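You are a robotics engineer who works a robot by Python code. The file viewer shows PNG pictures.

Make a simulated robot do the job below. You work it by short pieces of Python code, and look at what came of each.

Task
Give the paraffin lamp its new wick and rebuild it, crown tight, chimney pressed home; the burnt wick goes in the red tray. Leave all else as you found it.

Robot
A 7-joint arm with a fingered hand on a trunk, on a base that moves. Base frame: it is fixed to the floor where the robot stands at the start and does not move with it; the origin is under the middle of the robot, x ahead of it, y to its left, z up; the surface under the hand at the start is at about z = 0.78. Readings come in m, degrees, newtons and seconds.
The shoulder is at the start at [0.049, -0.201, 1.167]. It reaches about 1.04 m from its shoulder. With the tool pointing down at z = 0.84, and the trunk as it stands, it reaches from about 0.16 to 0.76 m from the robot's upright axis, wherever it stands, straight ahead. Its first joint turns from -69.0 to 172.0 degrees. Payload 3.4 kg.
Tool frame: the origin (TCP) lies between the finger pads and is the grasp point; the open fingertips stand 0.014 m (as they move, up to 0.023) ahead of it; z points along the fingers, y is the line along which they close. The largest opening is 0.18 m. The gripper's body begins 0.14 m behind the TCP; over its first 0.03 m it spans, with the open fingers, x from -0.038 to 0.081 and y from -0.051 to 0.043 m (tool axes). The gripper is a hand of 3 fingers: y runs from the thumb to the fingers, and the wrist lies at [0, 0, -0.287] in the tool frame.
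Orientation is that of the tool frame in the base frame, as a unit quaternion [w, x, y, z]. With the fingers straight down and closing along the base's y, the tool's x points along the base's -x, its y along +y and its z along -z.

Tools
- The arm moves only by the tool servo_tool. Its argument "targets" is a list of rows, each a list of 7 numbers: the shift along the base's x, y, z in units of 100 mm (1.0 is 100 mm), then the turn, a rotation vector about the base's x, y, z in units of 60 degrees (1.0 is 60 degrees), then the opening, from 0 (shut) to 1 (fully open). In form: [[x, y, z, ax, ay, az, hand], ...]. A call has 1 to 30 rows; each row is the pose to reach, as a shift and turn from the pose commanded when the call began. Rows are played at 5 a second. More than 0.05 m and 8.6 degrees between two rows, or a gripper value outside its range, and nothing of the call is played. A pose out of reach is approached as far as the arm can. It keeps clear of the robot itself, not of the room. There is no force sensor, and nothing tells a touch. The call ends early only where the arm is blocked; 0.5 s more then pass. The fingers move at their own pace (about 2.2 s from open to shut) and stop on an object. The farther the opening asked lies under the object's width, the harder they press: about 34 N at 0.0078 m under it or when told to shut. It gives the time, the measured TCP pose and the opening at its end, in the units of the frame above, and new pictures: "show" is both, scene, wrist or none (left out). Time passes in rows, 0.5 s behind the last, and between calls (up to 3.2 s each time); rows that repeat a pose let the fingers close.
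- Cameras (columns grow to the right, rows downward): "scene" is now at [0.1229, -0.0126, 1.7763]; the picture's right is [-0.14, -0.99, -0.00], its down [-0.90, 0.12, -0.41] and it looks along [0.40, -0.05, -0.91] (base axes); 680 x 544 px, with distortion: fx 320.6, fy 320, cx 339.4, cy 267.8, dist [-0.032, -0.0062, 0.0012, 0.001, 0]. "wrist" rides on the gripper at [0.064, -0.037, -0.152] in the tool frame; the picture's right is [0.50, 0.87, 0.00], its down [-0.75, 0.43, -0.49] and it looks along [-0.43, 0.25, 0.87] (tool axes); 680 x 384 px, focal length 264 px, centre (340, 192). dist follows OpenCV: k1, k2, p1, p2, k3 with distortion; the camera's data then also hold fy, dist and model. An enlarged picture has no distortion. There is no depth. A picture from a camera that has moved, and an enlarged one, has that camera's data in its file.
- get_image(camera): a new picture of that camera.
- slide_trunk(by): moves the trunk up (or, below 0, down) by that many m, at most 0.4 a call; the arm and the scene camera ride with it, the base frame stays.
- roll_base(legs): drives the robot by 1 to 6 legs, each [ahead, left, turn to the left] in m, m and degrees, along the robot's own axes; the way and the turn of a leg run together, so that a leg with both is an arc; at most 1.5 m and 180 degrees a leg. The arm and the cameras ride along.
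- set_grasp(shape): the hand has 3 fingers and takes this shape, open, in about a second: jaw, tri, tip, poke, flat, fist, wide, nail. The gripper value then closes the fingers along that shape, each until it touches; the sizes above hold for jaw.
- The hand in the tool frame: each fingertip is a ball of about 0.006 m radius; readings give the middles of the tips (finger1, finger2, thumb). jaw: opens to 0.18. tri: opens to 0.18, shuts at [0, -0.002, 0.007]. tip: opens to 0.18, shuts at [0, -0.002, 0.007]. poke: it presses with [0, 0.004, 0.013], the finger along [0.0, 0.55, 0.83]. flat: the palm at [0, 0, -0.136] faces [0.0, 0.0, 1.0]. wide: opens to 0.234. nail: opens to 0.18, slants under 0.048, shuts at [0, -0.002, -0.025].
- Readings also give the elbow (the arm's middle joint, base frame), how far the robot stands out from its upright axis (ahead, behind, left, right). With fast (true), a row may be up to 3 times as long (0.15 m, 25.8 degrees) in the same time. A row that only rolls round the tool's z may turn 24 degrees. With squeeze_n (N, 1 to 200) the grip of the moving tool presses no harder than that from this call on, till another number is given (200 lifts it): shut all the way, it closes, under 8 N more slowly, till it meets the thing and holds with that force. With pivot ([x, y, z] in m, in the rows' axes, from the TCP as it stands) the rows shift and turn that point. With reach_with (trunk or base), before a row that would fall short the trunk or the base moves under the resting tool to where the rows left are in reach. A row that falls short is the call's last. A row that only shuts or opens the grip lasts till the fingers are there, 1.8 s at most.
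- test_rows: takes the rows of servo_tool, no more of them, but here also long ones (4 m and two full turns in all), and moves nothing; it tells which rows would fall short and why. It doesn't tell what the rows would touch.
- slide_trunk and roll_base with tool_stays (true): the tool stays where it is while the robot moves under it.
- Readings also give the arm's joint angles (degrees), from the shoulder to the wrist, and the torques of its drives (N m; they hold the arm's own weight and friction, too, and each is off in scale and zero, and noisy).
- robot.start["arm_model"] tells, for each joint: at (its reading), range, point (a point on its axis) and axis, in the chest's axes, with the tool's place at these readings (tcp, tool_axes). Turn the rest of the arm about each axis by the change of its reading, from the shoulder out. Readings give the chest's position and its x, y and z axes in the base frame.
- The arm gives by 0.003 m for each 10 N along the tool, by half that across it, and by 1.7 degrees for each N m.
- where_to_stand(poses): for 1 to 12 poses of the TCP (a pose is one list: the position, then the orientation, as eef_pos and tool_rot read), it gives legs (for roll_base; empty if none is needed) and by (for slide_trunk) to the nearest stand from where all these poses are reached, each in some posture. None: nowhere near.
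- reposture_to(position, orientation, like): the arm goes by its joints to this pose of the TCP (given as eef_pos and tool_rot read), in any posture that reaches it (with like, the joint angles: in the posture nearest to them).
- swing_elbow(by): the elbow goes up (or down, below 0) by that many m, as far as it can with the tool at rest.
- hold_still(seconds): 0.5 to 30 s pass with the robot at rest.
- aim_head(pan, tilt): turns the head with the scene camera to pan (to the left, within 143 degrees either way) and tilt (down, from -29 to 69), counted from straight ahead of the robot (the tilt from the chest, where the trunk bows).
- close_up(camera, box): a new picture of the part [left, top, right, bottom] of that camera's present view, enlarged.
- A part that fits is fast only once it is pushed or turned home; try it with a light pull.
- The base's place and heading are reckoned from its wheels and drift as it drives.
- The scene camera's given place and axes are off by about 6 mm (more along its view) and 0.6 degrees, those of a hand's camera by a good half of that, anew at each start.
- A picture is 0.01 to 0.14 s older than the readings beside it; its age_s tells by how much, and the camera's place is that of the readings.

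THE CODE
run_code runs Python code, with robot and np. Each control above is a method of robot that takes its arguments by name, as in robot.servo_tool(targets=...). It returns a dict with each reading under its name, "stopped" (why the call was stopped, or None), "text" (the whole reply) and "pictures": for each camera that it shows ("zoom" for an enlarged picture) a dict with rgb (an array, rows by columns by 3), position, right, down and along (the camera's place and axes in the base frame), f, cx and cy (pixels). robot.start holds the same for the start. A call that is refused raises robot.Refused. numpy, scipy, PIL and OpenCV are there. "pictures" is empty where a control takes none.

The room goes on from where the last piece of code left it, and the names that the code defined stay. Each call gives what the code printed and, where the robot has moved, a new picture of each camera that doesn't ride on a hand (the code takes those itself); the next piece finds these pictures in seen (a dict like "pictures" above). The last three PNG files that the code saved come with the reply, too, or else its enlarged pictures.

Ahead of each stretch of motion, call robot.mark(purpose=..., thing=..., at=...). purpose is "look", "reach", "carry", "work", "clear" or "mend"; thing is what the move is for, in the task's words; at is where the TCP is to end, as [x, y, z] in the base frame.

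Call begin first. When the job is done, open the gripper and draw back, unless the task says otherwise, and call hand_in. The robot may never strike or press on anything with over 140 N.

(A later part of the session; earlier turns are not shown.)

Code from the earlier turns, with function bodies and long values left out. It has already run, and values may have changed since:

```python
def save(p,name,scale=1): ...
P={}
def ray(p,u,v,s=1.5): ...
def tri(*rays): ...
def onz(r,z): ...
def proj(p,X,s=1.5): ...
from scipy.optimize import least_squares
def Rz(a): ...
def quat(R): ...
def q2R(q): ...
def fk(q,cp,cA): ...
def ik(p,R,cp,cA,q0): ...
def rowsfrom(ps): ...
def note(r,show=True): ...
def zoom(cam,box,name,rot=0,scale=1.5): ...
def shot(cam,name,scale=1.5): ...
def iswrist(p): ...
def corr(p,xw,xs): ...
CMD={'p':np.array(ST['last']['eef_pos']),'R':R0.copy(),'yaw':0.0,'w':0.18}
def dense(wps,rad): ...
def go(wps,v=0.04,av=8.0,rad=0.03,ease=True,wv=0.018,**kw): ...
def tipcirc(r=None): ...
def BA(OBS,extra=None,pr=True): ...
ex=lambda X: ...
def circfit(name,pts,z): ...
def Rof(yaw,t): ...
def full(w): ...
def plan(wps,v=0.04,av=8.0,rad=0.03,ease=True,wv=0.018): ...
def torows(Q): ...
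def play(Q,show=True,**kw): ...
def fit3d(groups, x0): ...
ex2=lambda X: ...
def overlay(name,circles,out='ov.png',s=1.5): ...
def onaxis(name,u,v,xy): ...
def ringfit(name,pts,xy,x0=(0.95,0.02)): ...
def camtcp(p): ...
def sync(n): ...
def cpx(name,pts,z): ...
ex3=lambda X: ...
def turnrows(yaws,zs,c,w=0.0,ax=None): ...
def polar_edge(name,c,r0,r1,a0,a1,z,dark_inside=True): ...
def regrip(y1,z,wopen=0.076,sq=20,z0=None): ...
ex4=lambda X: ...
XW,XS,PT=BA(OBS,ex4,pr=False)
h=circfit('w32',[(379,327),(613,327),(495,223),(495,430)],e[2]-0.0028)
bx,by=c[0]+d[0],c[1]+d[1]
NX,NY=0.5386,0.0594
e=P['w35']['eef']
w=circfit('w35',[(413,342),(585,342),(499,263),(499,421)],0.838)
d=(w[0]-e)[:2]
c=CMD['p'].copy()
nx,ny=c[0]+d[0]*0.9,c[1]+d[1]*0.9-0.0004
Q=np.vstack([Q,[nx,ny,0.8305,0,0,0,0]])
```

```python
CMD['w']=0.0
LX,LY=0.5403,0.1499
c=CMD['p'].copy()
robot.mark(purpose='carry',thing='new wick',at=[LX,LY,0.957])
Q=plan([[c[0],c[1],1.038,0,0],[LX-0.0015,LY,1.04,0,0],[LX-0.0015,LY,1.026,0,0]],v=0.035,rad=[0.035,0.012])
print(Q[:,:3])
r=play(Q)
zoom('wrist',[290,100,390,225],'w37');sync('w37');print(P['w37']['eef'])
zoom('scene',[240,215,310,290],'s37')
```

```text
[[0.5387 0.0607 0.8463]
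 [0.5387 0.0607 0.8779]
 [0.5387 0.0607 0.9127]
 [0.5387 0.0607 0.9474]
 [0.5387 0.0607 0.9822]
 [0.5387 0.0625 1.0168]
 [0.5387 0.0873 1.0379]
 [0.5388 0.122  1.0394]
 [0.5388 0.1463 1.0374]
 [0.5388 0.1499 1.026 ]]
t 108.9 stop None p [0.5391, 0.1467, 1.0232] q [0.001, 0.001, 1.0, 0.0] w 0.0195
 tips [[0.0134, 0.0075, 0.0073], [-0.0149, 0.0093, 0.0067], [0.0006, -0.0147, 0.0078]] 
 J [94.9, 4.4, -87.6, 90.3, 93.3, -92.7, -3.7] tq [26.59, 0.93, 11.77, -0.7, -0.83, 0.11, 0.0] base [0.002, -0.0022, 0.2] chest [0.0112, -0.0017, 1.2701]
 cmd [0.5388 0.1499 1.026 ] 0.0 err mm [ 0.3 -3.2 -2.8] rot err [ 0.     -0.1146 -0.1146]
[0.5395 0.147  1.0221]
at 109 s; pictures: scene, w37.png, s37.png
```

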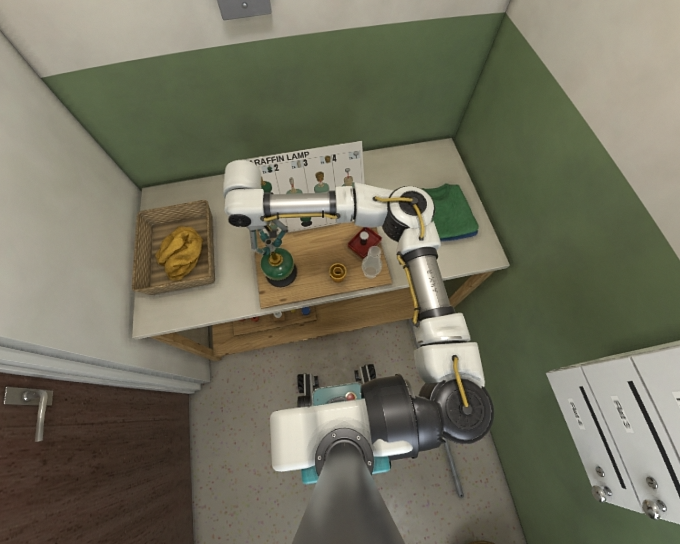

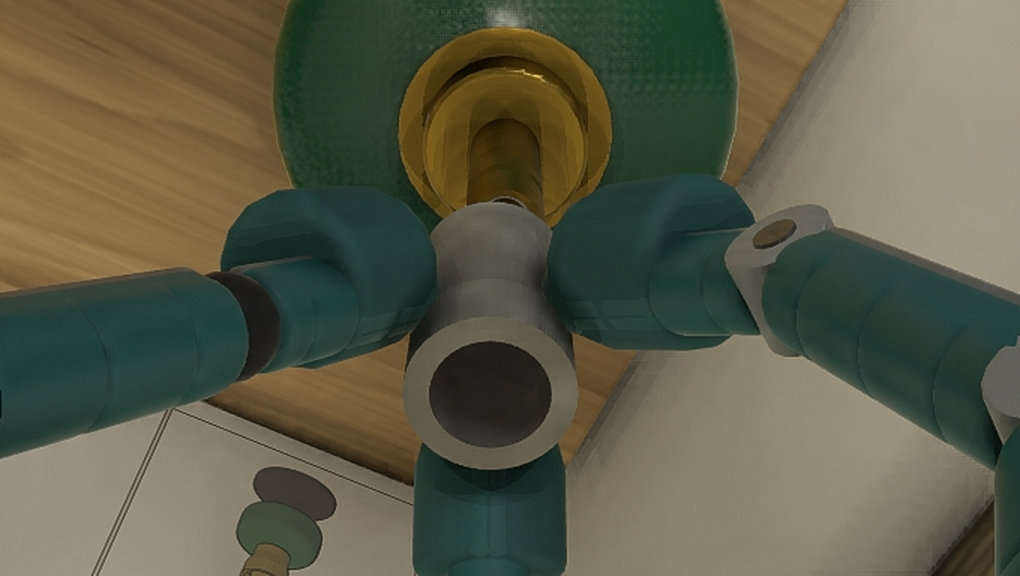

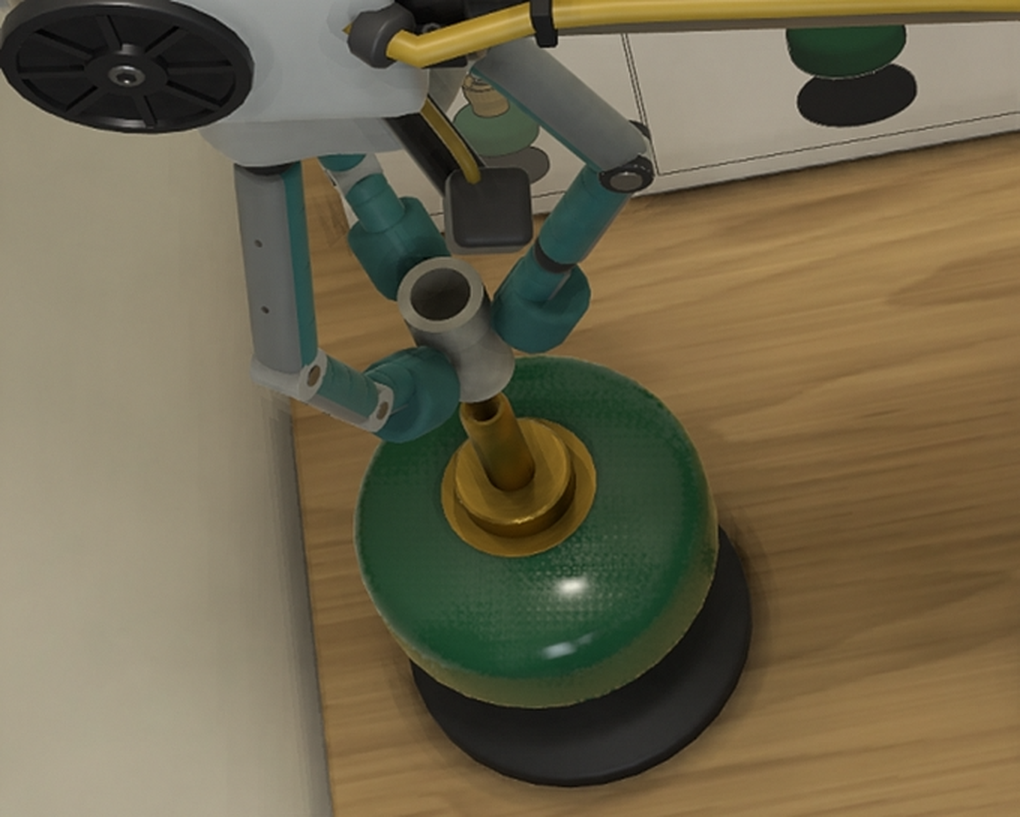

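```python
zoom('wrist',[310,100,370,164],'w37b');sync('w37b')
e=P['w37']['eef']
print('wick top',circfit('w37',[(403,393),(578,393),(490,316),(490,470)],e[2]+0.0077))
print('wick top w36',circfit('w36',[(385,366),(585,366),(485,278),(485,453)],0.838)[0]-P['w36']['eef'])
print('flange',circfit('w37',[(398,135),(612,130),(505,28),(428,60),(582,58),(420,195),(592,188)],0.909))
print('wick top rel',circfit('w37',[(403,393),(578,393),(490,316),(490,470)],e[2]+0.0077)[0]-e)
```

```text
wick top (array([0.5406, 0.1483, 1.0298]), np.float64(0.0117), array([ 0.,  0., -0., -0.]))
wick top w36 [0.0013 0.0005 0.0077]
flange (array([0.5395, 0.1498, 0.909 ]), np.float64(0.0234), array([ 0.0002,  0.0003, -0.0003, -0.0001,  0.0003,  0.0001, -0.0004]))
wick top rel [0.0011 0.0014 0.0077]
at 109 s; pictures: w37b.png
```

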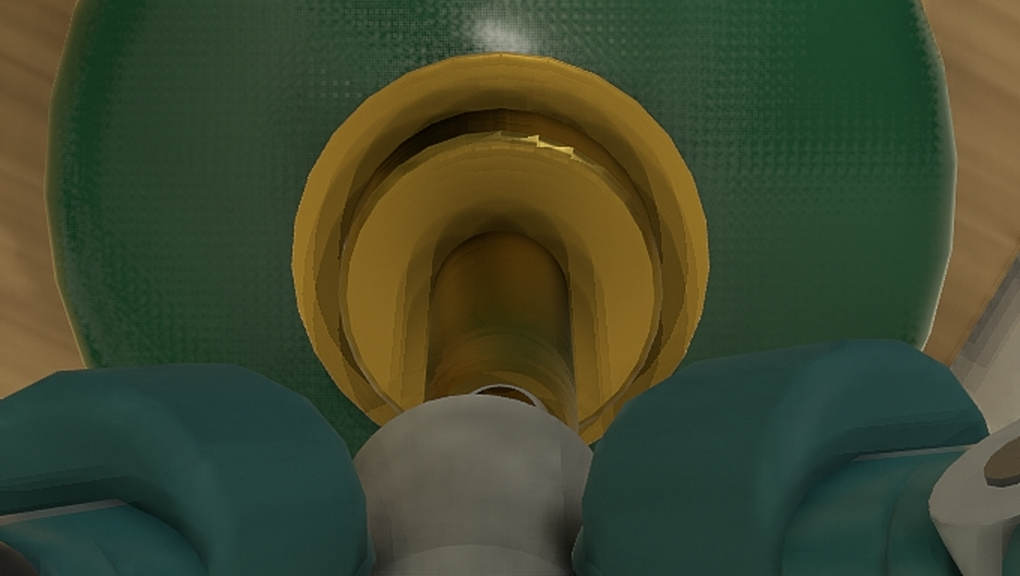

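```python
def fixr(name,pts,z,R,x0):
    p=corr(P[name],XW,XS);X=np.array([onz(ray(p,u,v),z)[:2] for u,v in pts])
    s=least_squares(lambda x:(np.linalg.norm(X-x,axis=1)-R)*1000,x0,x_scale=0.001)
    return s.x,s.fun.round(2)
arc=[(355,455),(385,422),(420,403),(470,394),(520,402),(560,423),(592,453)]
print('wick bottom',circfit('w37b',arc,e[2]-0.036),fixr('w37b',arc,e[2]-0.036,0.0115,[LX,LY]))
print('tube top',fixr('w37b',[(470,393),(485,386),(503,384),(525,390),(542,406)],0.9648,0.0065,[LX,LY]))
print('flange',circfit('w37b',[(292,262),(710,258),(501,53),(352,113),(652,112),(335,385),(670,375)],0.909))
print('collar',circfit('w37b',[(340,290),(661,285),(500,132),(385,175),(615,175),(375,390),(630,385)],0.9205))
# same arc of the wick when it stood on the board (known upright)
arc36=[(425,182),(445,162),(485,151),(525,160),(550,180)]
print('w36 bottom',fixr('w36',arc36,0.794,0.0115,[NX,NY]),'top',circfit('w36',[(385,366),(585,366),(485,278),(485,453)],0.838))
# in w25 (tube top clearly visible): flange centre vs tube centre
print(circfit('w25',[(350,205),(629,205),(489,72),(390,112),(590,112)],0.909),circfit('w25',[(437,346),(533,346),(485,302),(485,390)],0.9648))
```

```text
wick bottom (array([0.5408, 0.1481, 0.9861]), np.float64(0.012), array([-0.0001,  0.0001,  0.    ,  0.    , -0.    , -0.0001,  0.0001])) (array([0.5403, 0.1478]), array([ 0.1 ,  0.07, -0.01, -0.09, -0.1 , -0.05,  0.22]))
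tube top (array([0.5409, 0.1502]), array([-0.24,  0.05,  0.2 ,  0.17, -0.25]))
flange (array([0.5395, 0.15  , 0.909 ]), np.float64(0.0236), array([-0.    ,  0.0001, -0.0002, -0.    ,  0.0003,  0.0002, -0.0002]))
collar (array([0.5393, 0.1498, 0.9205]), np.float64(0.0176), array([-0.0002, -0.0001, -0.0002,  0.0002,  0.0002,  0.0001,  0.0001]))
w36 bottom (array([0.5415, 0.0592]), array([-0.15,  0.12,  0.04, -0.01, -0.06])) top (array([0.5413, 0.0593, 0.838 ]), np.float64(0.0117), array([ 0.0001,  0.0001, -0.0001, -0.    ]))
(array([0.5402, 0.1513, 0.909 ]), np.float64(0.0236), array([ 0.    , -0.0001, -0.0001, -0.    ,  0.0001])) (array([0.5401, 0.1511, 0.9648]), np.float64(0.0064), array([ 0.,  0., -0., -0.]))
at 109 s; pictures: none, as the robot has not moved
```

```python
c=CMD['p'].copy();dz=c[2]-1.0225
x,y=c[0]-0.0009,c[1]+0.002
r=play([[c[0]-0.0006,c[1]+0.0014,1.019+dz,0,0],[x,y,1.012+dz,0,0],[x,y,1.007+dz,0,0],[x,y,1.0045+dz,0,0]])
zoom('wrist',[310,100,370,164],'w38b');sync('w38b');print(P['w38b']['eef'])
```

```text
t 110.0 stop None p [0.5397, 0.1495, 1.0069] q [0.001, 0.001, 1.0, 0.001] w 0.0194
 tips [[0.0134, 0.0075, 0.0073], [-0.0149, 0.0093, 0.0067], [0.0006, -0.0147, 0.0078]] 
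 J [93.6, 4.2, -88.4, 90.4, 91.9, -91.7, -3.5] tq [25.83, -0.05, 11.75, -0.68, -0.75, 0.21, 0.1] base [0.002, -0.0021, 0.2] chest [0.0112, -0.0019, 1.2701]
 cmd [0.5379 0.1519 1.008 ] 0.0 err mm [ 1.8 -2.4 -1.1] rot err [ 0.1146 -0.1146 -0.1146]
[0.5391 0.1506 1.0075]
at 110 s; pictures: scene, w38b.png
```

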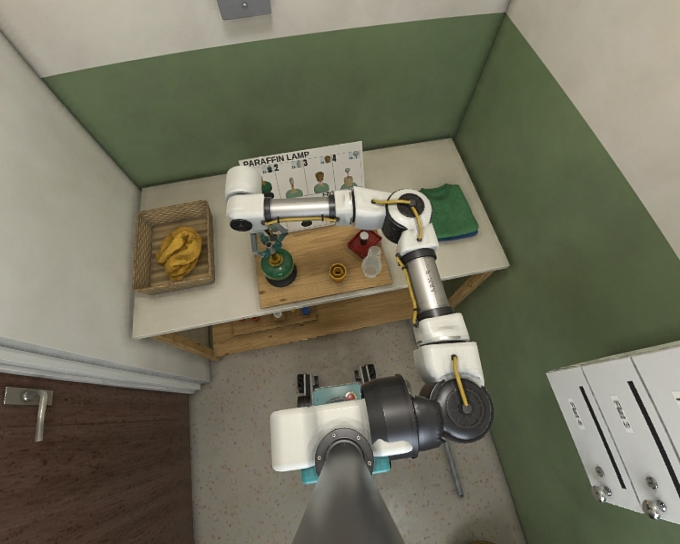

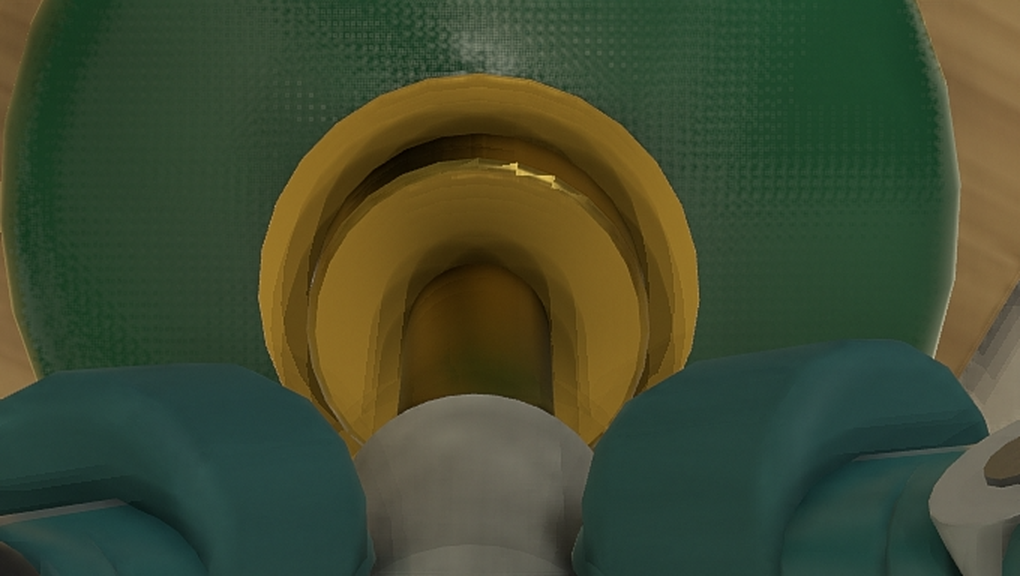

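```python
e=P['w38b']['eef']
wb=fixr('w38b',arc,e[2]-0.036,0.0117,[LX,LY])[0]
fl=circfit('w38b',[(259,290),(700,287),(480,73),(322,137),(640,137),(280,380),(683,370)],0.909)
co=circfit('w38b',[(308,320),(650,315),(480,159),(357,204),(602,204),(340,420),(620,412)],0.9205)
print(wb,fl,co,(fl[0][:2]+co[0][:2])/2-wb)
```

```text
[0.5404 0.1516] (array([0.5399, 0.1513, 0.909 ]), np.float64(0.0237), array([ 0.    , -0.    , -0.0001, -0.0001,  0.0002,  0.0001, -0.0001])) (array([0.5396, 0.1511, 0.9205]), np.float64(0.0176), array([-0.    ,  0.0001, -0.0003,  0.0001,  0.0003,  0.0001, -0.0002])) [-0.0007 -0.0003]
at 110 s; pictures: none, as the robot has not moved
```

```python
c=CMD['p'].copy();x,y=c[0]-0.0005,c[1]-0.0003
r=play([[x,y,c[2]-dz_,0,0] for dz_ in [0.003,0.006,0.009,0.013,0.018]])
zoom('wrist',[290,100,390,225],'w39');sync('w39');print(P['w39']['eef'])
```

```text
t 111.5 stop None p [0.5393, 0.1499, 0.9891] q [0.001, 0.001, 1.0, 0.0] w 0.0194
 tips [[0.0141, 0.008, 0.0074], [-0.0149, 0.0093, 0.0067], [0.0006, -0.0147, 0.0078]] 
 J [92.1, 4.1, -89.4, 90.5, 90.5, -90.7, -3.4] tq [26.09, -0.21, 11.34, -0.49, -0.91, 0.21, -0.05] base [0.002, -0.0021, 0.2] chest [0.0111, -0.0019, 1.2701]
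 cmd [0.5374 0.1516 0.99  ] 0.0 err mm [ 1.9 -1.7 -0.9] rot err [ 0.     -0.1146 -0.1146]
[0.54   0.1495 0.9888]
at 112 s; pictures: scene, w39.png
```

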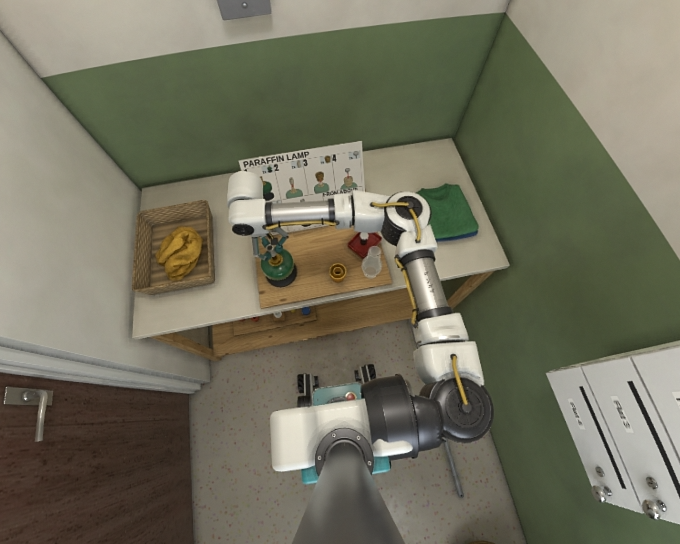

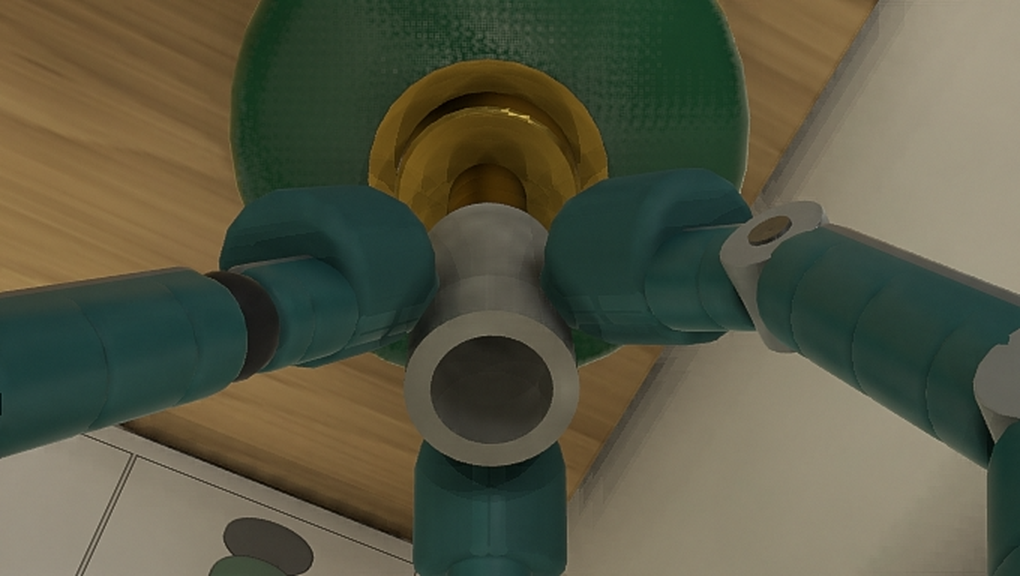

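```python
c=CMD['p'].copy();x,y=c[0]-0.0002,c[1]
r=play([[x,y,z,0,0] for z in [0.985,0.978,0.970,0.963,0.958,0.9555,0.9545]])
zoom('wrist',[280,115,400,225],'w40');sync('w40');print(P['w40']['eef'])
```

```text
t 113.4 stop None p [0.538, 0.1485, 0.9559] q [0.001, 0.001, 1.0, 0.0] w 0.0195
 tips [[0.0137, 0.0088, 0.0075], [-0.0149, 0.0093, 0.0067], [0.0006, -0.0147, 0.0078]] 
 J [89.3, 4.3, -91.3, 90.7, 87.7, -88.6, -3.4] tq [24.92, -0.62, 11.32, -0.09, -0.54, 0.16, -0.09] base [0.002, -0.0021, 0.2] chest [0.0112, -0.0019, 1.2701]
 cmd [0.5372 0.1516 0.9545] 0.0 err mm [ 0.8 -3.1  1.4] rot err [ 0.     -0.1146 -0.1146]
[0.5375 0.1477 0.9549]
at 113 s; pictures: scene, w40.png
```

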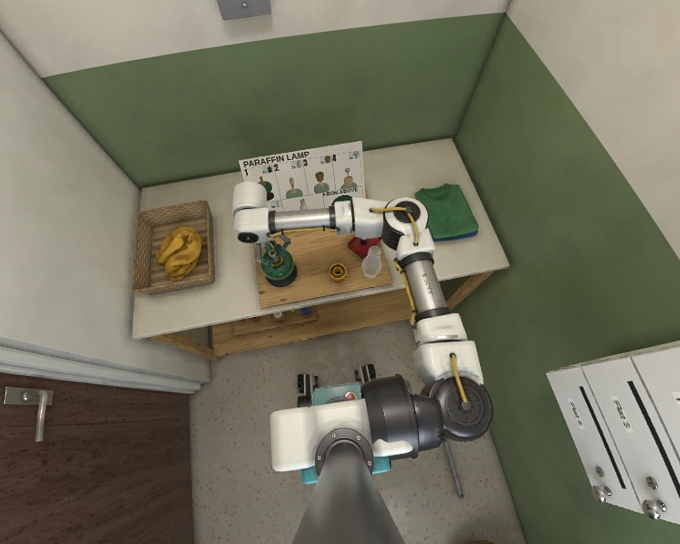

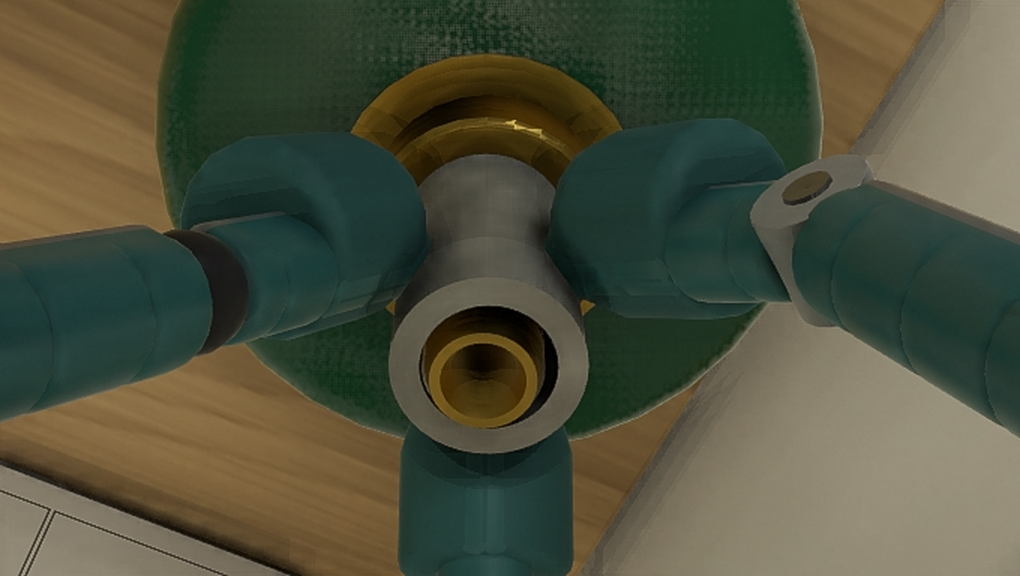

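```python
c=CMD['p'].copy()
robot.mark(purpose='clear',thing='new wick',at=[c[0],c[1],1.0])
r=play([[c[0],c[1],c[2],0,0.038]],show=False)
zoom('wrist',[280,115,400,225],'w41');sync('w41')
KX,KY=0.4964,-0.0528
robot.mark(purpose='reach',thing='crown',at=[KX,KY,0.842])
Q=plan([[c[0],c[1],1.005,0,0.046],[0.51,0.02,1.0,45,0.07],[KX,KY,0.95,70,0.08],[KX,KY,0.872,70,0.08]],v=0.035,av=8.2,rad=[0.018,0.04,0.03])
print(Q[:,:5])
r=play(Q)
zoom('wrist',[280,100,400,210],'w42');sync('w42');print(P['w42']['eef'])
zoom('scene',[250,235,310,295],'s42')
```

```text
[[ 0.5372  0.1516  0.9694  0.      0.0404]
 [ 0.5366  0.1486  0.9986  1.0401  0.0456]
 [ 0.5319  0.1262  1.004   8.6877  0.0506]
 [ 0.5273  0.1037  1.0032 16.3779  0.0547]
 [ 0.5227  0.0812  1.0023 24.0681  0.0588]
 [ 0.518   0.0587  1.0015 31.7583  0.0629]
 [ 0.5134  0.0362  0.9987 39.4485  0.0669]
 [ 0.509   0.0138  0.9918 47.1387  0.0706]
 [ 0.5047 -0.0086  0.9802 54.8289  0.0739]
 [ 0.5005 -0.031   0.9648 62.519   0.077 ]
 [ 0.497  -0.0497  0.9396 68.9338  0.0796]
 [ 0.4964 -0.0528  0.9072 70.      0.08  ]
 [ 0.4964 -0.0528  0.8837 70.      0.08  ]
 [ 0.4964 -0.0528  0.872  70.      0.08  ]]
t 117.9 stop None p [0.4969, -0.0569, 0.8724] q [-0.003, -0.572, 0.82, 0.0] w 0.079
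 tips [[0.0396, 0.0232, 0.0068], [-0.0399, 0.0228, 0.0072], [-0.0004, -0.0457, 0.007]] 
 J [82.6, 34.3, -96.5, 117.1, 78.2, -83.6, -76.1] tq [21.73, -0.15, 11.49, 0.52, -0.77, 0.11, 0.12] base [0.002, -0.0021, 0.2] chest [0.0119, -0.0045, 1.2653]
 cmd [ 0.4964 -0.0528  0.872 ] 70.0 err mm [ 0.5 -4.1  0.4] rot err [-0.1972  0.2817 -0.2038]
[ 0.4969 -0.0568  0.8724]
at 118 s; pictures: scene, w41.png, w42.png, s42.png
```

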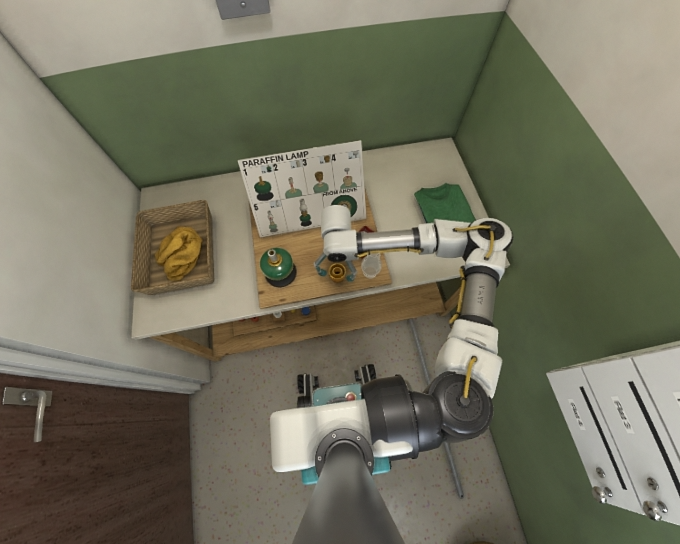

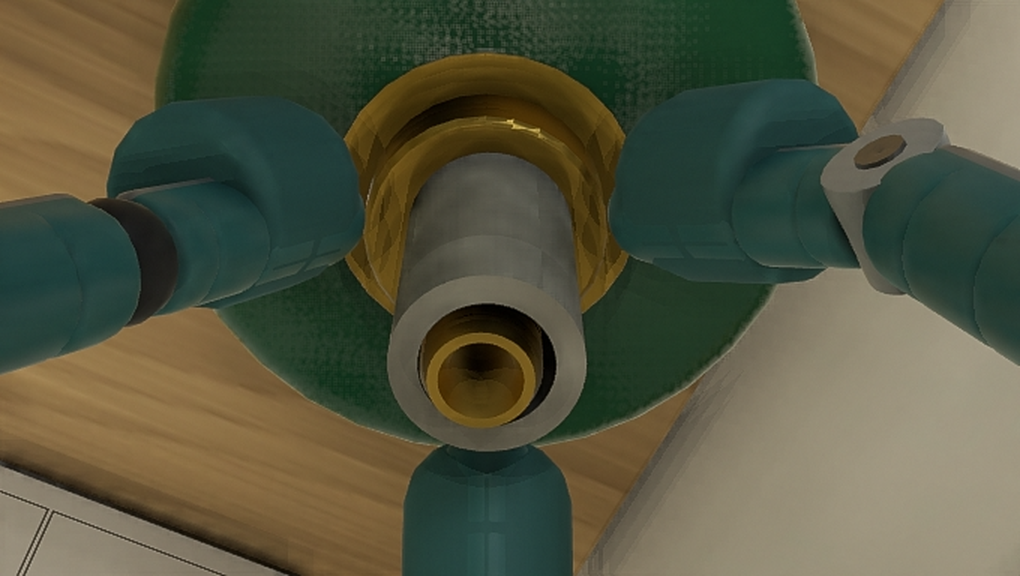

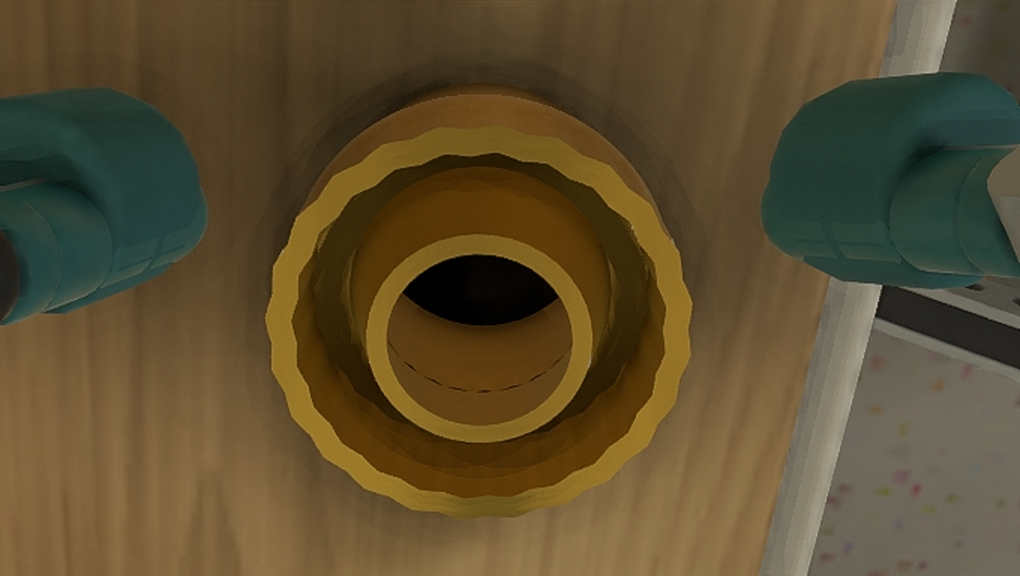

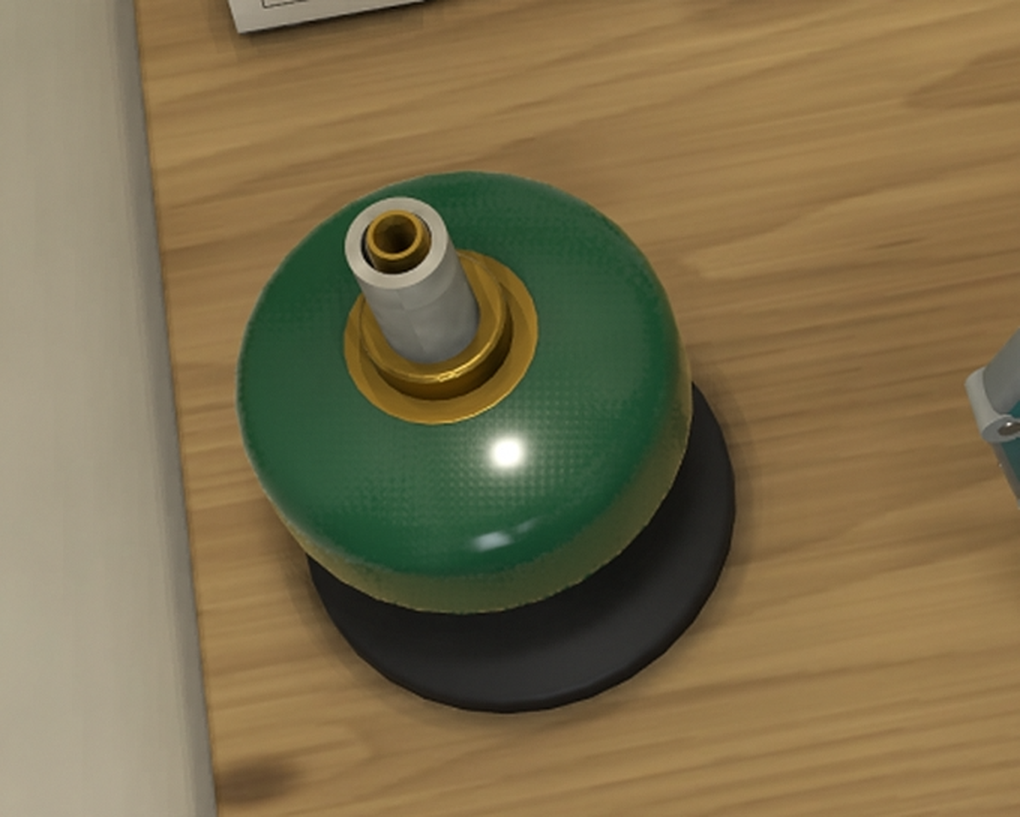

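```python
e=P['w42']['eef']
k=circfit('w42',[(265,320),(693,320),(478,126),(478,518),(325,185),(632,185),(325,455),(632,455)],0.844);print(k,k[0]-e)
d=(k[0]-e)[:2]
CMD['p']=np.array([k[0][0]-d[0],k[0][1]-d[1],e[2]])
kx,ky=k[0][:2]-d*0.1
Q=plan([[kx,ky,0.856,70,0.074],[kx,ky,0.8418,70,0.068]],v=0.014,rad=0.004)
Q=np.vstack([Q,[kx,ky,0.8418,70,0,0,0]])
r=play(Q,squeeze_n=12)
print(tipcirc())
zoom('wrist',[280,115,400,225],'w43');sync('w43');print(P['w43']['eef'])
```

```text
(array([ 0.4974, -0.054 ,  0.844 ]), np.float64(0.0299), array([ 0.0002,  0.0003, -0.0002,  0.0001, -0.0001,  0.0001, -0.    , -0.0003])) [ 0.0005  0.0028 -0.0284]
t 120.1 stop None p [0.4956, -0.0552, 0.8408] q [-0.002, -0.572, 0.82, 0.0] w 0.0542
 tips [[0.028, 0.0155, 0.0076], [-0.0293, 0.0177, 0.0059], [0.001, -0.0328, 0.0071]] 
 J [79.8, 33.5, -98.1, 115.3, 74.9, -81.6, -76.2] tq [22.81, 0.18, 10.76, 1.71, -0.82, 0.14, 0.02] base [0.002, -0.0021, 0.2] chest [0.012, -0.0044, 1.2653]
 cmd [ 0.4973 -0.0543  0.8418] 70.0 err mm [-1.7494 -0.9414 -1.    ] rot err [-0.1315  0.1878 -0.2038]
(array([-0.0013,  0.0002,  0.0069]), np.float64(0.03305033351427696), array([ 0.4959, -0.054 ,  0.8339]))
[ 0.4956 -0.0533  0.8409]
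at 120 s; pictures: scene, w43.png
```

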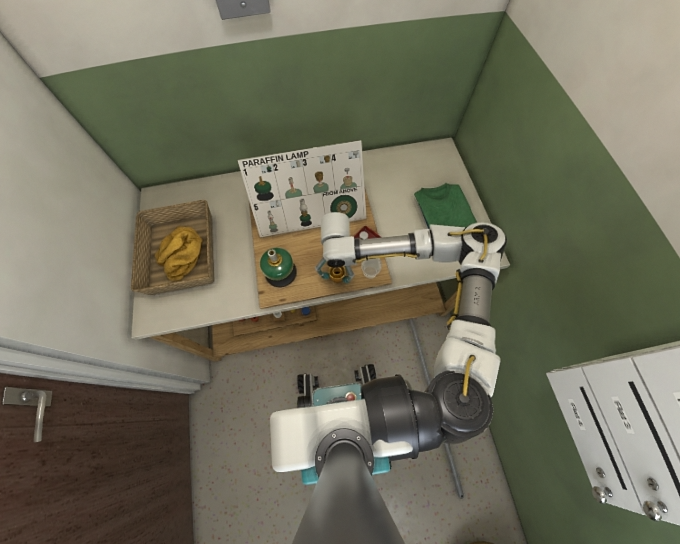

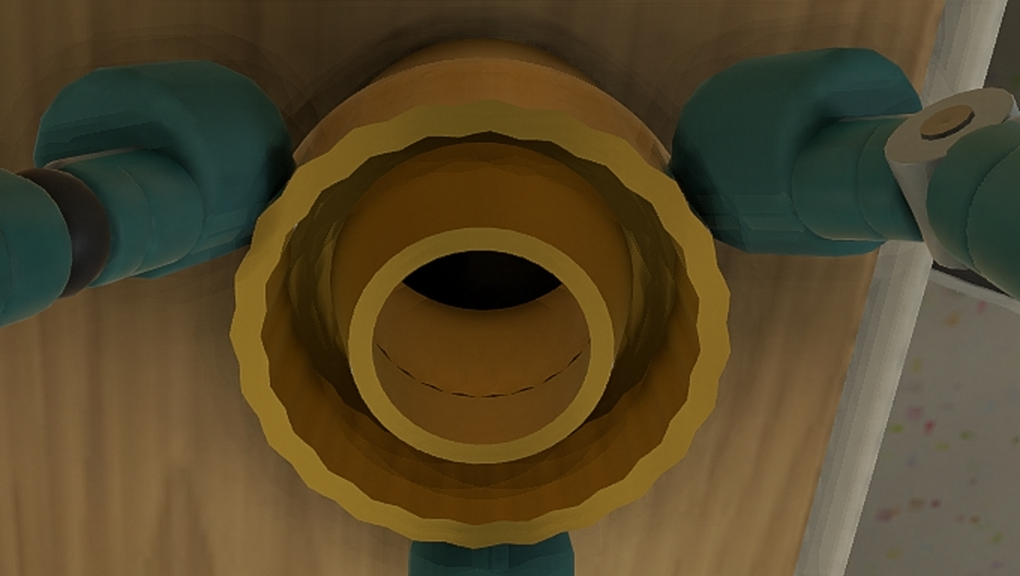

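```python
CMD['w']=0.0
c=CMD['p'].copy()
robot.mark(purpose='carry',thing='crown',at=[LX,LY,0.964])
Q=plan([[c[0],c[1],0.90,70,0],[0.505,-0.02,1.02,80,0],[LX,LY,1.045,158,0],[LX,LY,1.028,160,0]],v=0.035,av=8.2,rad=[0.03,0.04,0.012])
print(Q[:,:4])
r=play(Q)
print(tipcirc())
zoom('wrist',[280,90,400,225],'w44');sync('w44');print(P['w44']['eef'])
zoom('wrist',[305,95,375,165],'w44b');sync('w44b')
```

```text
[[  0.4973  -0.0543   0.8568  70.    ]
 [  0.4975  -0.0536   0.8868  70.1932]
 [  0.4986  -0.0485   0.9194  71.6886]
 [  0.5006  -0.0396   0.9512  74.2676]
 [  0.5026  -0.0305   0.9829  76.9369]
 [  0.506   -0.0149   1.0101  82.889 ]
 [  0.5098   0.003    1.0215  90.631 ]
 [  0.5133   0.02     1.0259  98.373 ]
 [  0.5168   0.0369   1.0284 106.115 ]
 [  0.5203   0.0537   1.0309 113.8571]
 [  0.5238   0.0706   1.0333 121.5991]
 [  0.5273   0.0875   1.0358 129.3411]
 [  0.5308   0.1043   1.0383 137.0831]
 [  0.5343   0.1212   1.0408 144.8251]
 [  0.5378   0.1381   1.0433 152.5672]
 [  0.54     0.1487   1.0393 158.0972]
 [  0.5403   0.1499   1.028  160.    ]]
t 124.1 stop None p [0.5402, 0.1529, 1.0265] q [0.0, 0.985, -0.174, 0.001] w 0.0551
 tips [[0.028, 0.0155, 0.0076], [-0.0293, 0.0177, 0.0059], [0.001, -0.0328, 0.0071]] 
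 J [93.6, 3.3, -85.9, 89.1, 92.0, -94.3, -163.9] tq [25.91, -0.27, 12.24, -1.68, -0.78, 0.22, 0.02] base [0.002, -0.0021, 0.2] chest [0.0115, -0.0011, 1.2714]
 cmd [0.5403 0.1499 1.028 ] 160.0 err mm [-0.1  3.  -1.5] rot err [-0.0199 -0.1128 -0.0359]
(array([-0.0013,  0.0002,  0.0069]), np.float64(0.03305033351427696), array([0.539 , 0.1532, 1.0196]))
[0.5404 0.154  1.026 ]
at 124 s; pictures: scene, w44.png, w44b.png
```

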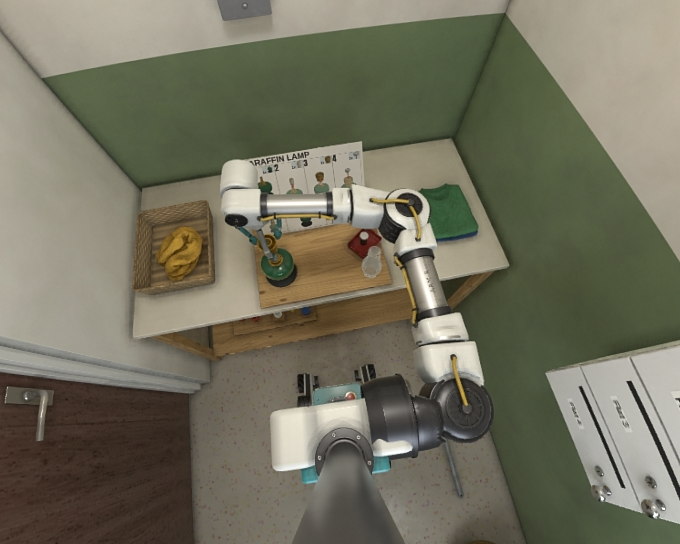

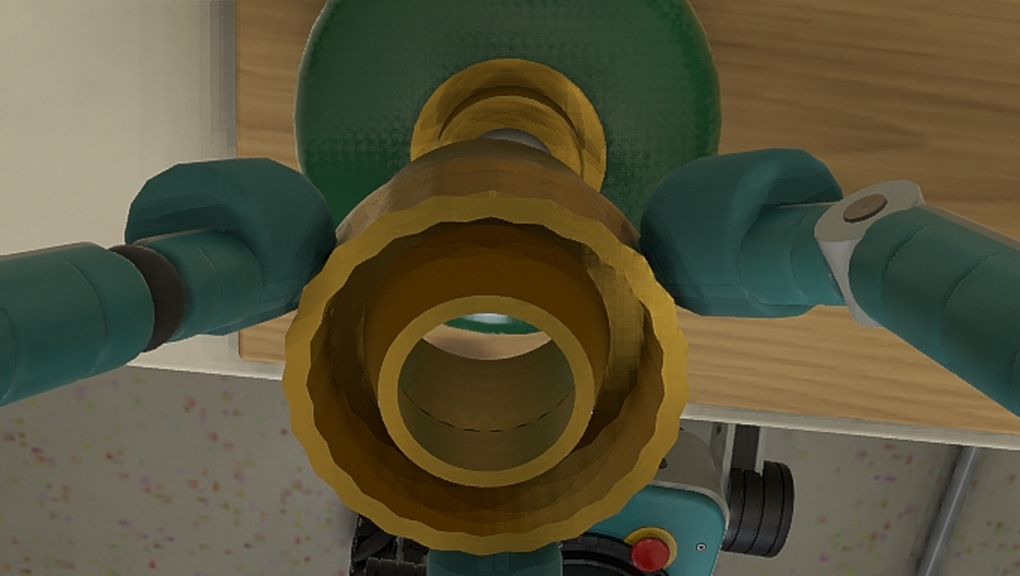

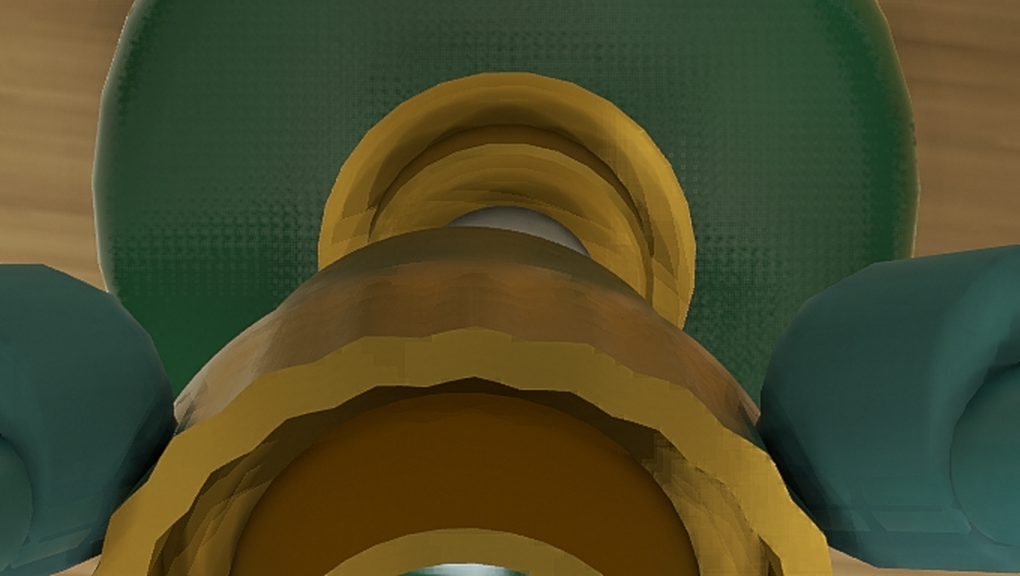

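```python
e=P['w44']['eef']
top=circfit('w44',[(282,377),(690,377),(486,191),(486,555),(335,243),(637,243),(335,497),(637,497)],e[2]+0.003);print(top)
print('cone',circfit('w44',[(378,391),(595,391),(486,295),(486,487)],e[2]+0.003+0.002))
barc=[(300,285),(345,255),(400,234),(465,226),(530,234),(590,258),(635,290)]
print('bottom',circfit('w44b',barc,e[2]-0.047),fixr('w44b',barc,e[2]-0.047,0.0235,[LX,LY]))
fl=circfit('w44b',[(318,255),(696,255),(508,71),(372,128),(643,128),(688,315)],0.909);print('flange',fl)
# reference: crown standing upright on the board
print('ref top',circfit('w43',[(229,324),(733,324),(487,99),(478,549),(295,163),(667,163),(297,473),(665,473)],0.844))
print('ref bottom',circfit('w43',[(380,75),(430,47),(483,39),(540,47),(590,78)],0.794),fixr('w43',[(380,75),(430,47),(483,39),(540,47),(590,78)],0.794,0.0235,[KX,KY]))
```

```text
(array([0.5392, 0.154 , 1.029 ]), np.float64(0.0304), array([-0.0002, -0.0002, -0.0005, -0.0001,  0.0003,  0.0005,  0.0002, -0.    ]))
cone (array([0.539 , 0.1539, 1.031 ]), np.float64(0.0159), array([ 0.,  0., -0., -0.]))
bottom (array([0.539 , 0.1544, 0.979 ]), np.float64(0.024), array([ 0., -0., -0., -0.,  0.,  0., -0.])) (array([0.5395, 0.1545]), array([ 0.09,  0.  , -0.05, -0.07, -0.02,  0.02,  0.07]))
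flange (array([0.5402, 0.1503, 0.909 ]), np.float64(0.0236), array([ 0., -0.,  0., -0.,  0.,  0.]))
ref top (array([ 0.4957, -0.0528,  0.844 ]), np.float64(0.0303), array([-0.0001, -0.    , -0.0005,  0.0004,  0.0003,  0.0005, -0.0001, -0.0004]))
ref bottom (array([ 0.4957, -0.0524,  0.794 ]), np.float64(0.0238), array([ 0.    ,  0.    , -0.0001,  0.0002, -0.0001])) (array([ 0.4957, -0.0527]), array([ 0.07, -0.01, -0.16,  0.13, -0.01]))
at 124 s; pictures: none, as the robot has not moved
```

```python
c=CMD['p'].copy();x,y=c[0]+0.0009,c[1]-0.0036;dz=c[2]-1.0262
r=play([[c[0]+0.0006,c[1]-0.0024,1.024+dz,160,0],[x,y,1.019+dz,160,0],[x,y,1.012+dz,160,0],[x,y,1.006+dz,160,0],[x,y,1.003+dz,160,0]])
zoom('wrist',[305,95,375,165],'w45b');sync('w45b');print(P['w45b']['eef'])
```

```text
t 125.5 stop None p [0.541, 0.1489, 1.0037] q [-0.001, 0.985, -0.175, 0.0] w 0.0548
 tips [[0.028, 0.0155, 0.0076], [-0.0293, 0.0177, 0.0059], [0.001, -0.0328, 0.0071]] 
 J [91.7, 4.2, -87.2, 90.1, 90.1, -92.9, -163.9] tq [26.34, -0.11, 11.99, -0.01, -0.82, 0.2, 0.11] base [0.002, -0.0021, 0.2] chest [0.0116, -0.0013, 1.2714]
 cmd [0.5412 0.1463 1.0048] 160.0 err mm [-0.2  2.6 -1.1] rot err [ 0.1128 -0.0199 -0.1487]
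[0.5418 0.148  1.004 ]
at 126 s; pictures: scene, w45b.png
```

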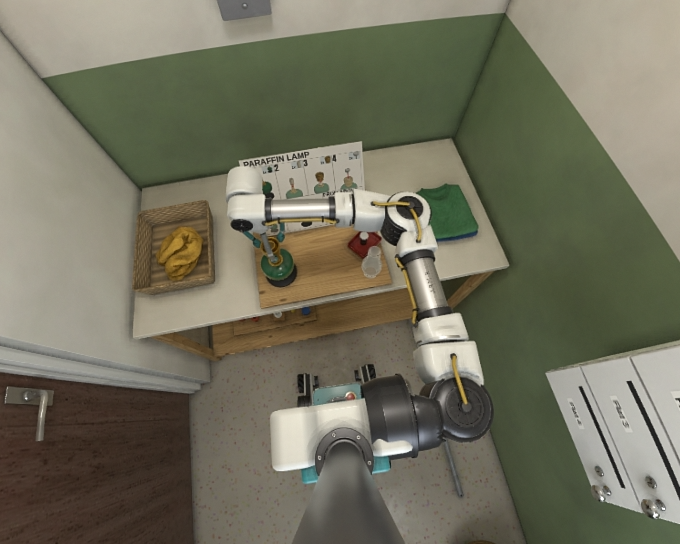

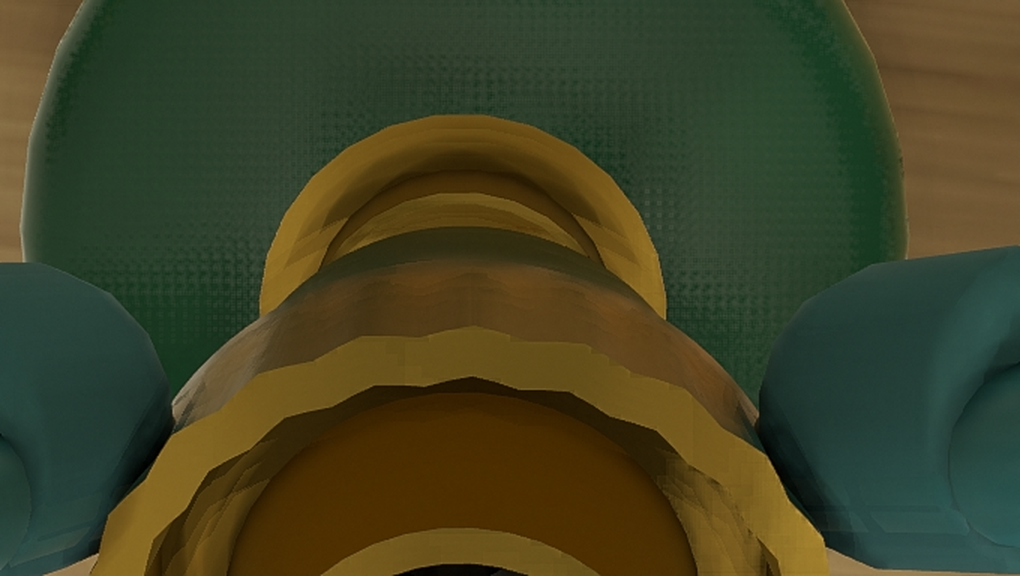

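```python
e=P['w45b']['eef']
b=fixr('w45b',[(u-2,v) for u,v in barc],e[2]-0.047,0.0238,[LX,LY])
fl=circfit('w45b',[(259,305),(666,305),(465,114),(316,173),(610,173),(390,125),(540,127)],0.909);print(b,fl,fl[0][:2]-b[0])
# where is the wick relative to the tube?
print(circfit('w41',[(387,364),(586,364),(486,276),(486,451)],0.9625)[0]-circfit('w41',[(426,381),(537,381),(481,333),(481,429)],0.9648)[0])
print(circfit('w26',[(392,349),(590,349),(491,262),(491,436)],0.9625)[0]-circfit('w26',[(441,364),(550,364),(495,316),(495,412)],0.9648)[0])
```

```text
(array([0.5406, 0.1486]), array([ 0.04, -0.  , -0.02, -0.03,  0.01,  0.01,  0.02])) (array([0.5405, 0.1495, 0.909 ]), np.float64(0.0236), array([ 0.0001, -0.0001, -0.0002, -0.    ,  0.0001,  0.    ,  0.0001])) [-0.0001  0.0009]
[-0.001   0.0001 -0.0023]
[-0.0002 -0.0007 -0.0023]
at 126 s; pictures: none, as the robot has not moved
```

```python
c=CMD['p'].copy();x,y=c[0]-0.0004,c[1]+0.0008
r=play([[x,y,c[2]-d_,160,0] for d_ in [0.003,0.006,0.009,0.013,0.018,0.024]])
zoom('wrist',[280,115,400,225],'w46');sync('w46');print(P['w46']['eef'])
```

```text
t 127.2 stop None p [0.5417, 0.1476, 0.981] q [-0.001, 0.985, -0.174, 0.0] w 0.0548
 tips [[0.028, 0.0155, 0.0076], [-0.0293, 0.0177, 0.0059], [0.001, -0.0328, 0.0071]] 
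 J [89.8, 4.1, -88.5, 89.9, 88.3, -91.5, -164.1] tq [25.84, 0.01, 12.66, 0.48, -0.99, 0.2, 0.05] base [0.002, -0.0021, 0.2] chest [0.0116, -0.0013, 1.2714]
 cmd [0.5408 0.1471 0.9808] 160.0 err mm [0.9 0.5 0.2] rot err [ 0.1128 -0.0199 -0.0359]
[0.5408 0.15   0.9799]
at 127 s; pictures: scene, w46.png
```

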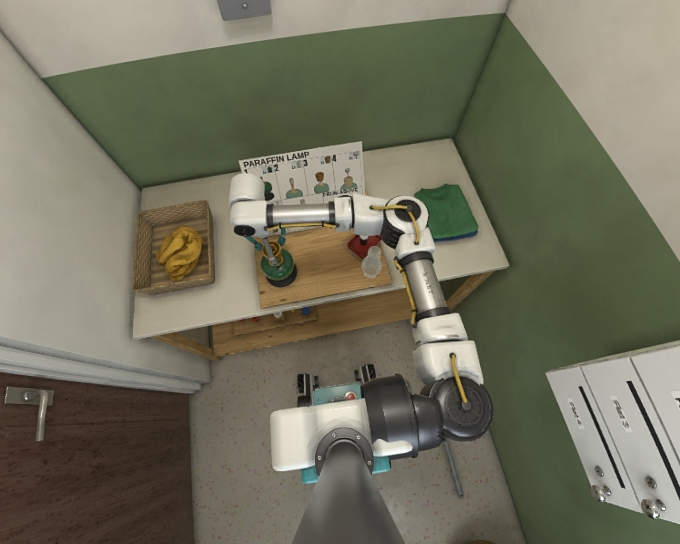

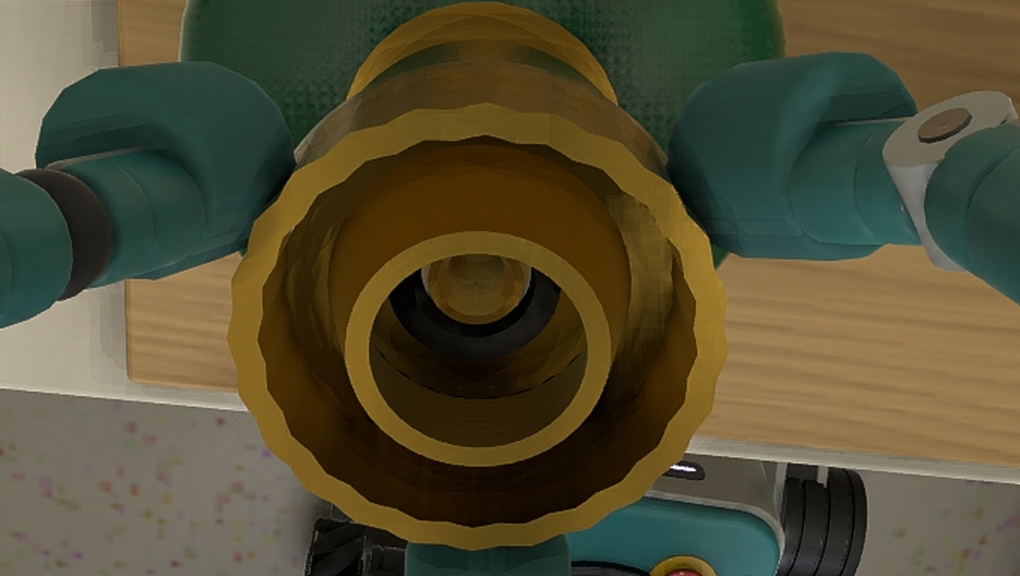

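```python
c=CMD['p'].copy()
r=play([[c[0],c[1]+0.0003,z,160,0] for z in [0.976,0.970,0.966,0.963,0.961]])
print(tipcirc())
zoom('wrist',[280,115,400,225],'w47');sync('w47');print(P['w47']['eef'])
```

```text
t 128.5 stop None p [0.5416, 0.1489, 0.9608] q [-0.001, 0.985, -0.174, 0.0] w 0.0548
 tips [[0.0271, 0.0162, 0.0071], [-0.0293, 0.0177, 0.0059], [0.001, -0.0328, 0.0071]] 
 J [88.2, 4.1, -89.6, 89.9, 86.7, -90.3, -164.1] tq [25.36, -0.28, 11.52, -1.0, -0.98, 0.1, -0.1] base [0.002, -0.0021, 0.2] chest [0.0112, -0.0012, 1.2714]
 cmd [0.5408 0.1474 0.961 ] 160.0 err mm [ 0.8  1.5 -0.2] rot err [ 0.1128 -0.0199 -0.0359]
(array([-0.0016,  0.    ,  0.0067]), np.float64(0.03290866261323855), array([0.5401, 0.1494, 0.9541]))
[0.5404 0.1496 0.9617]
at 129 s; pictures: scene, w47.png
```

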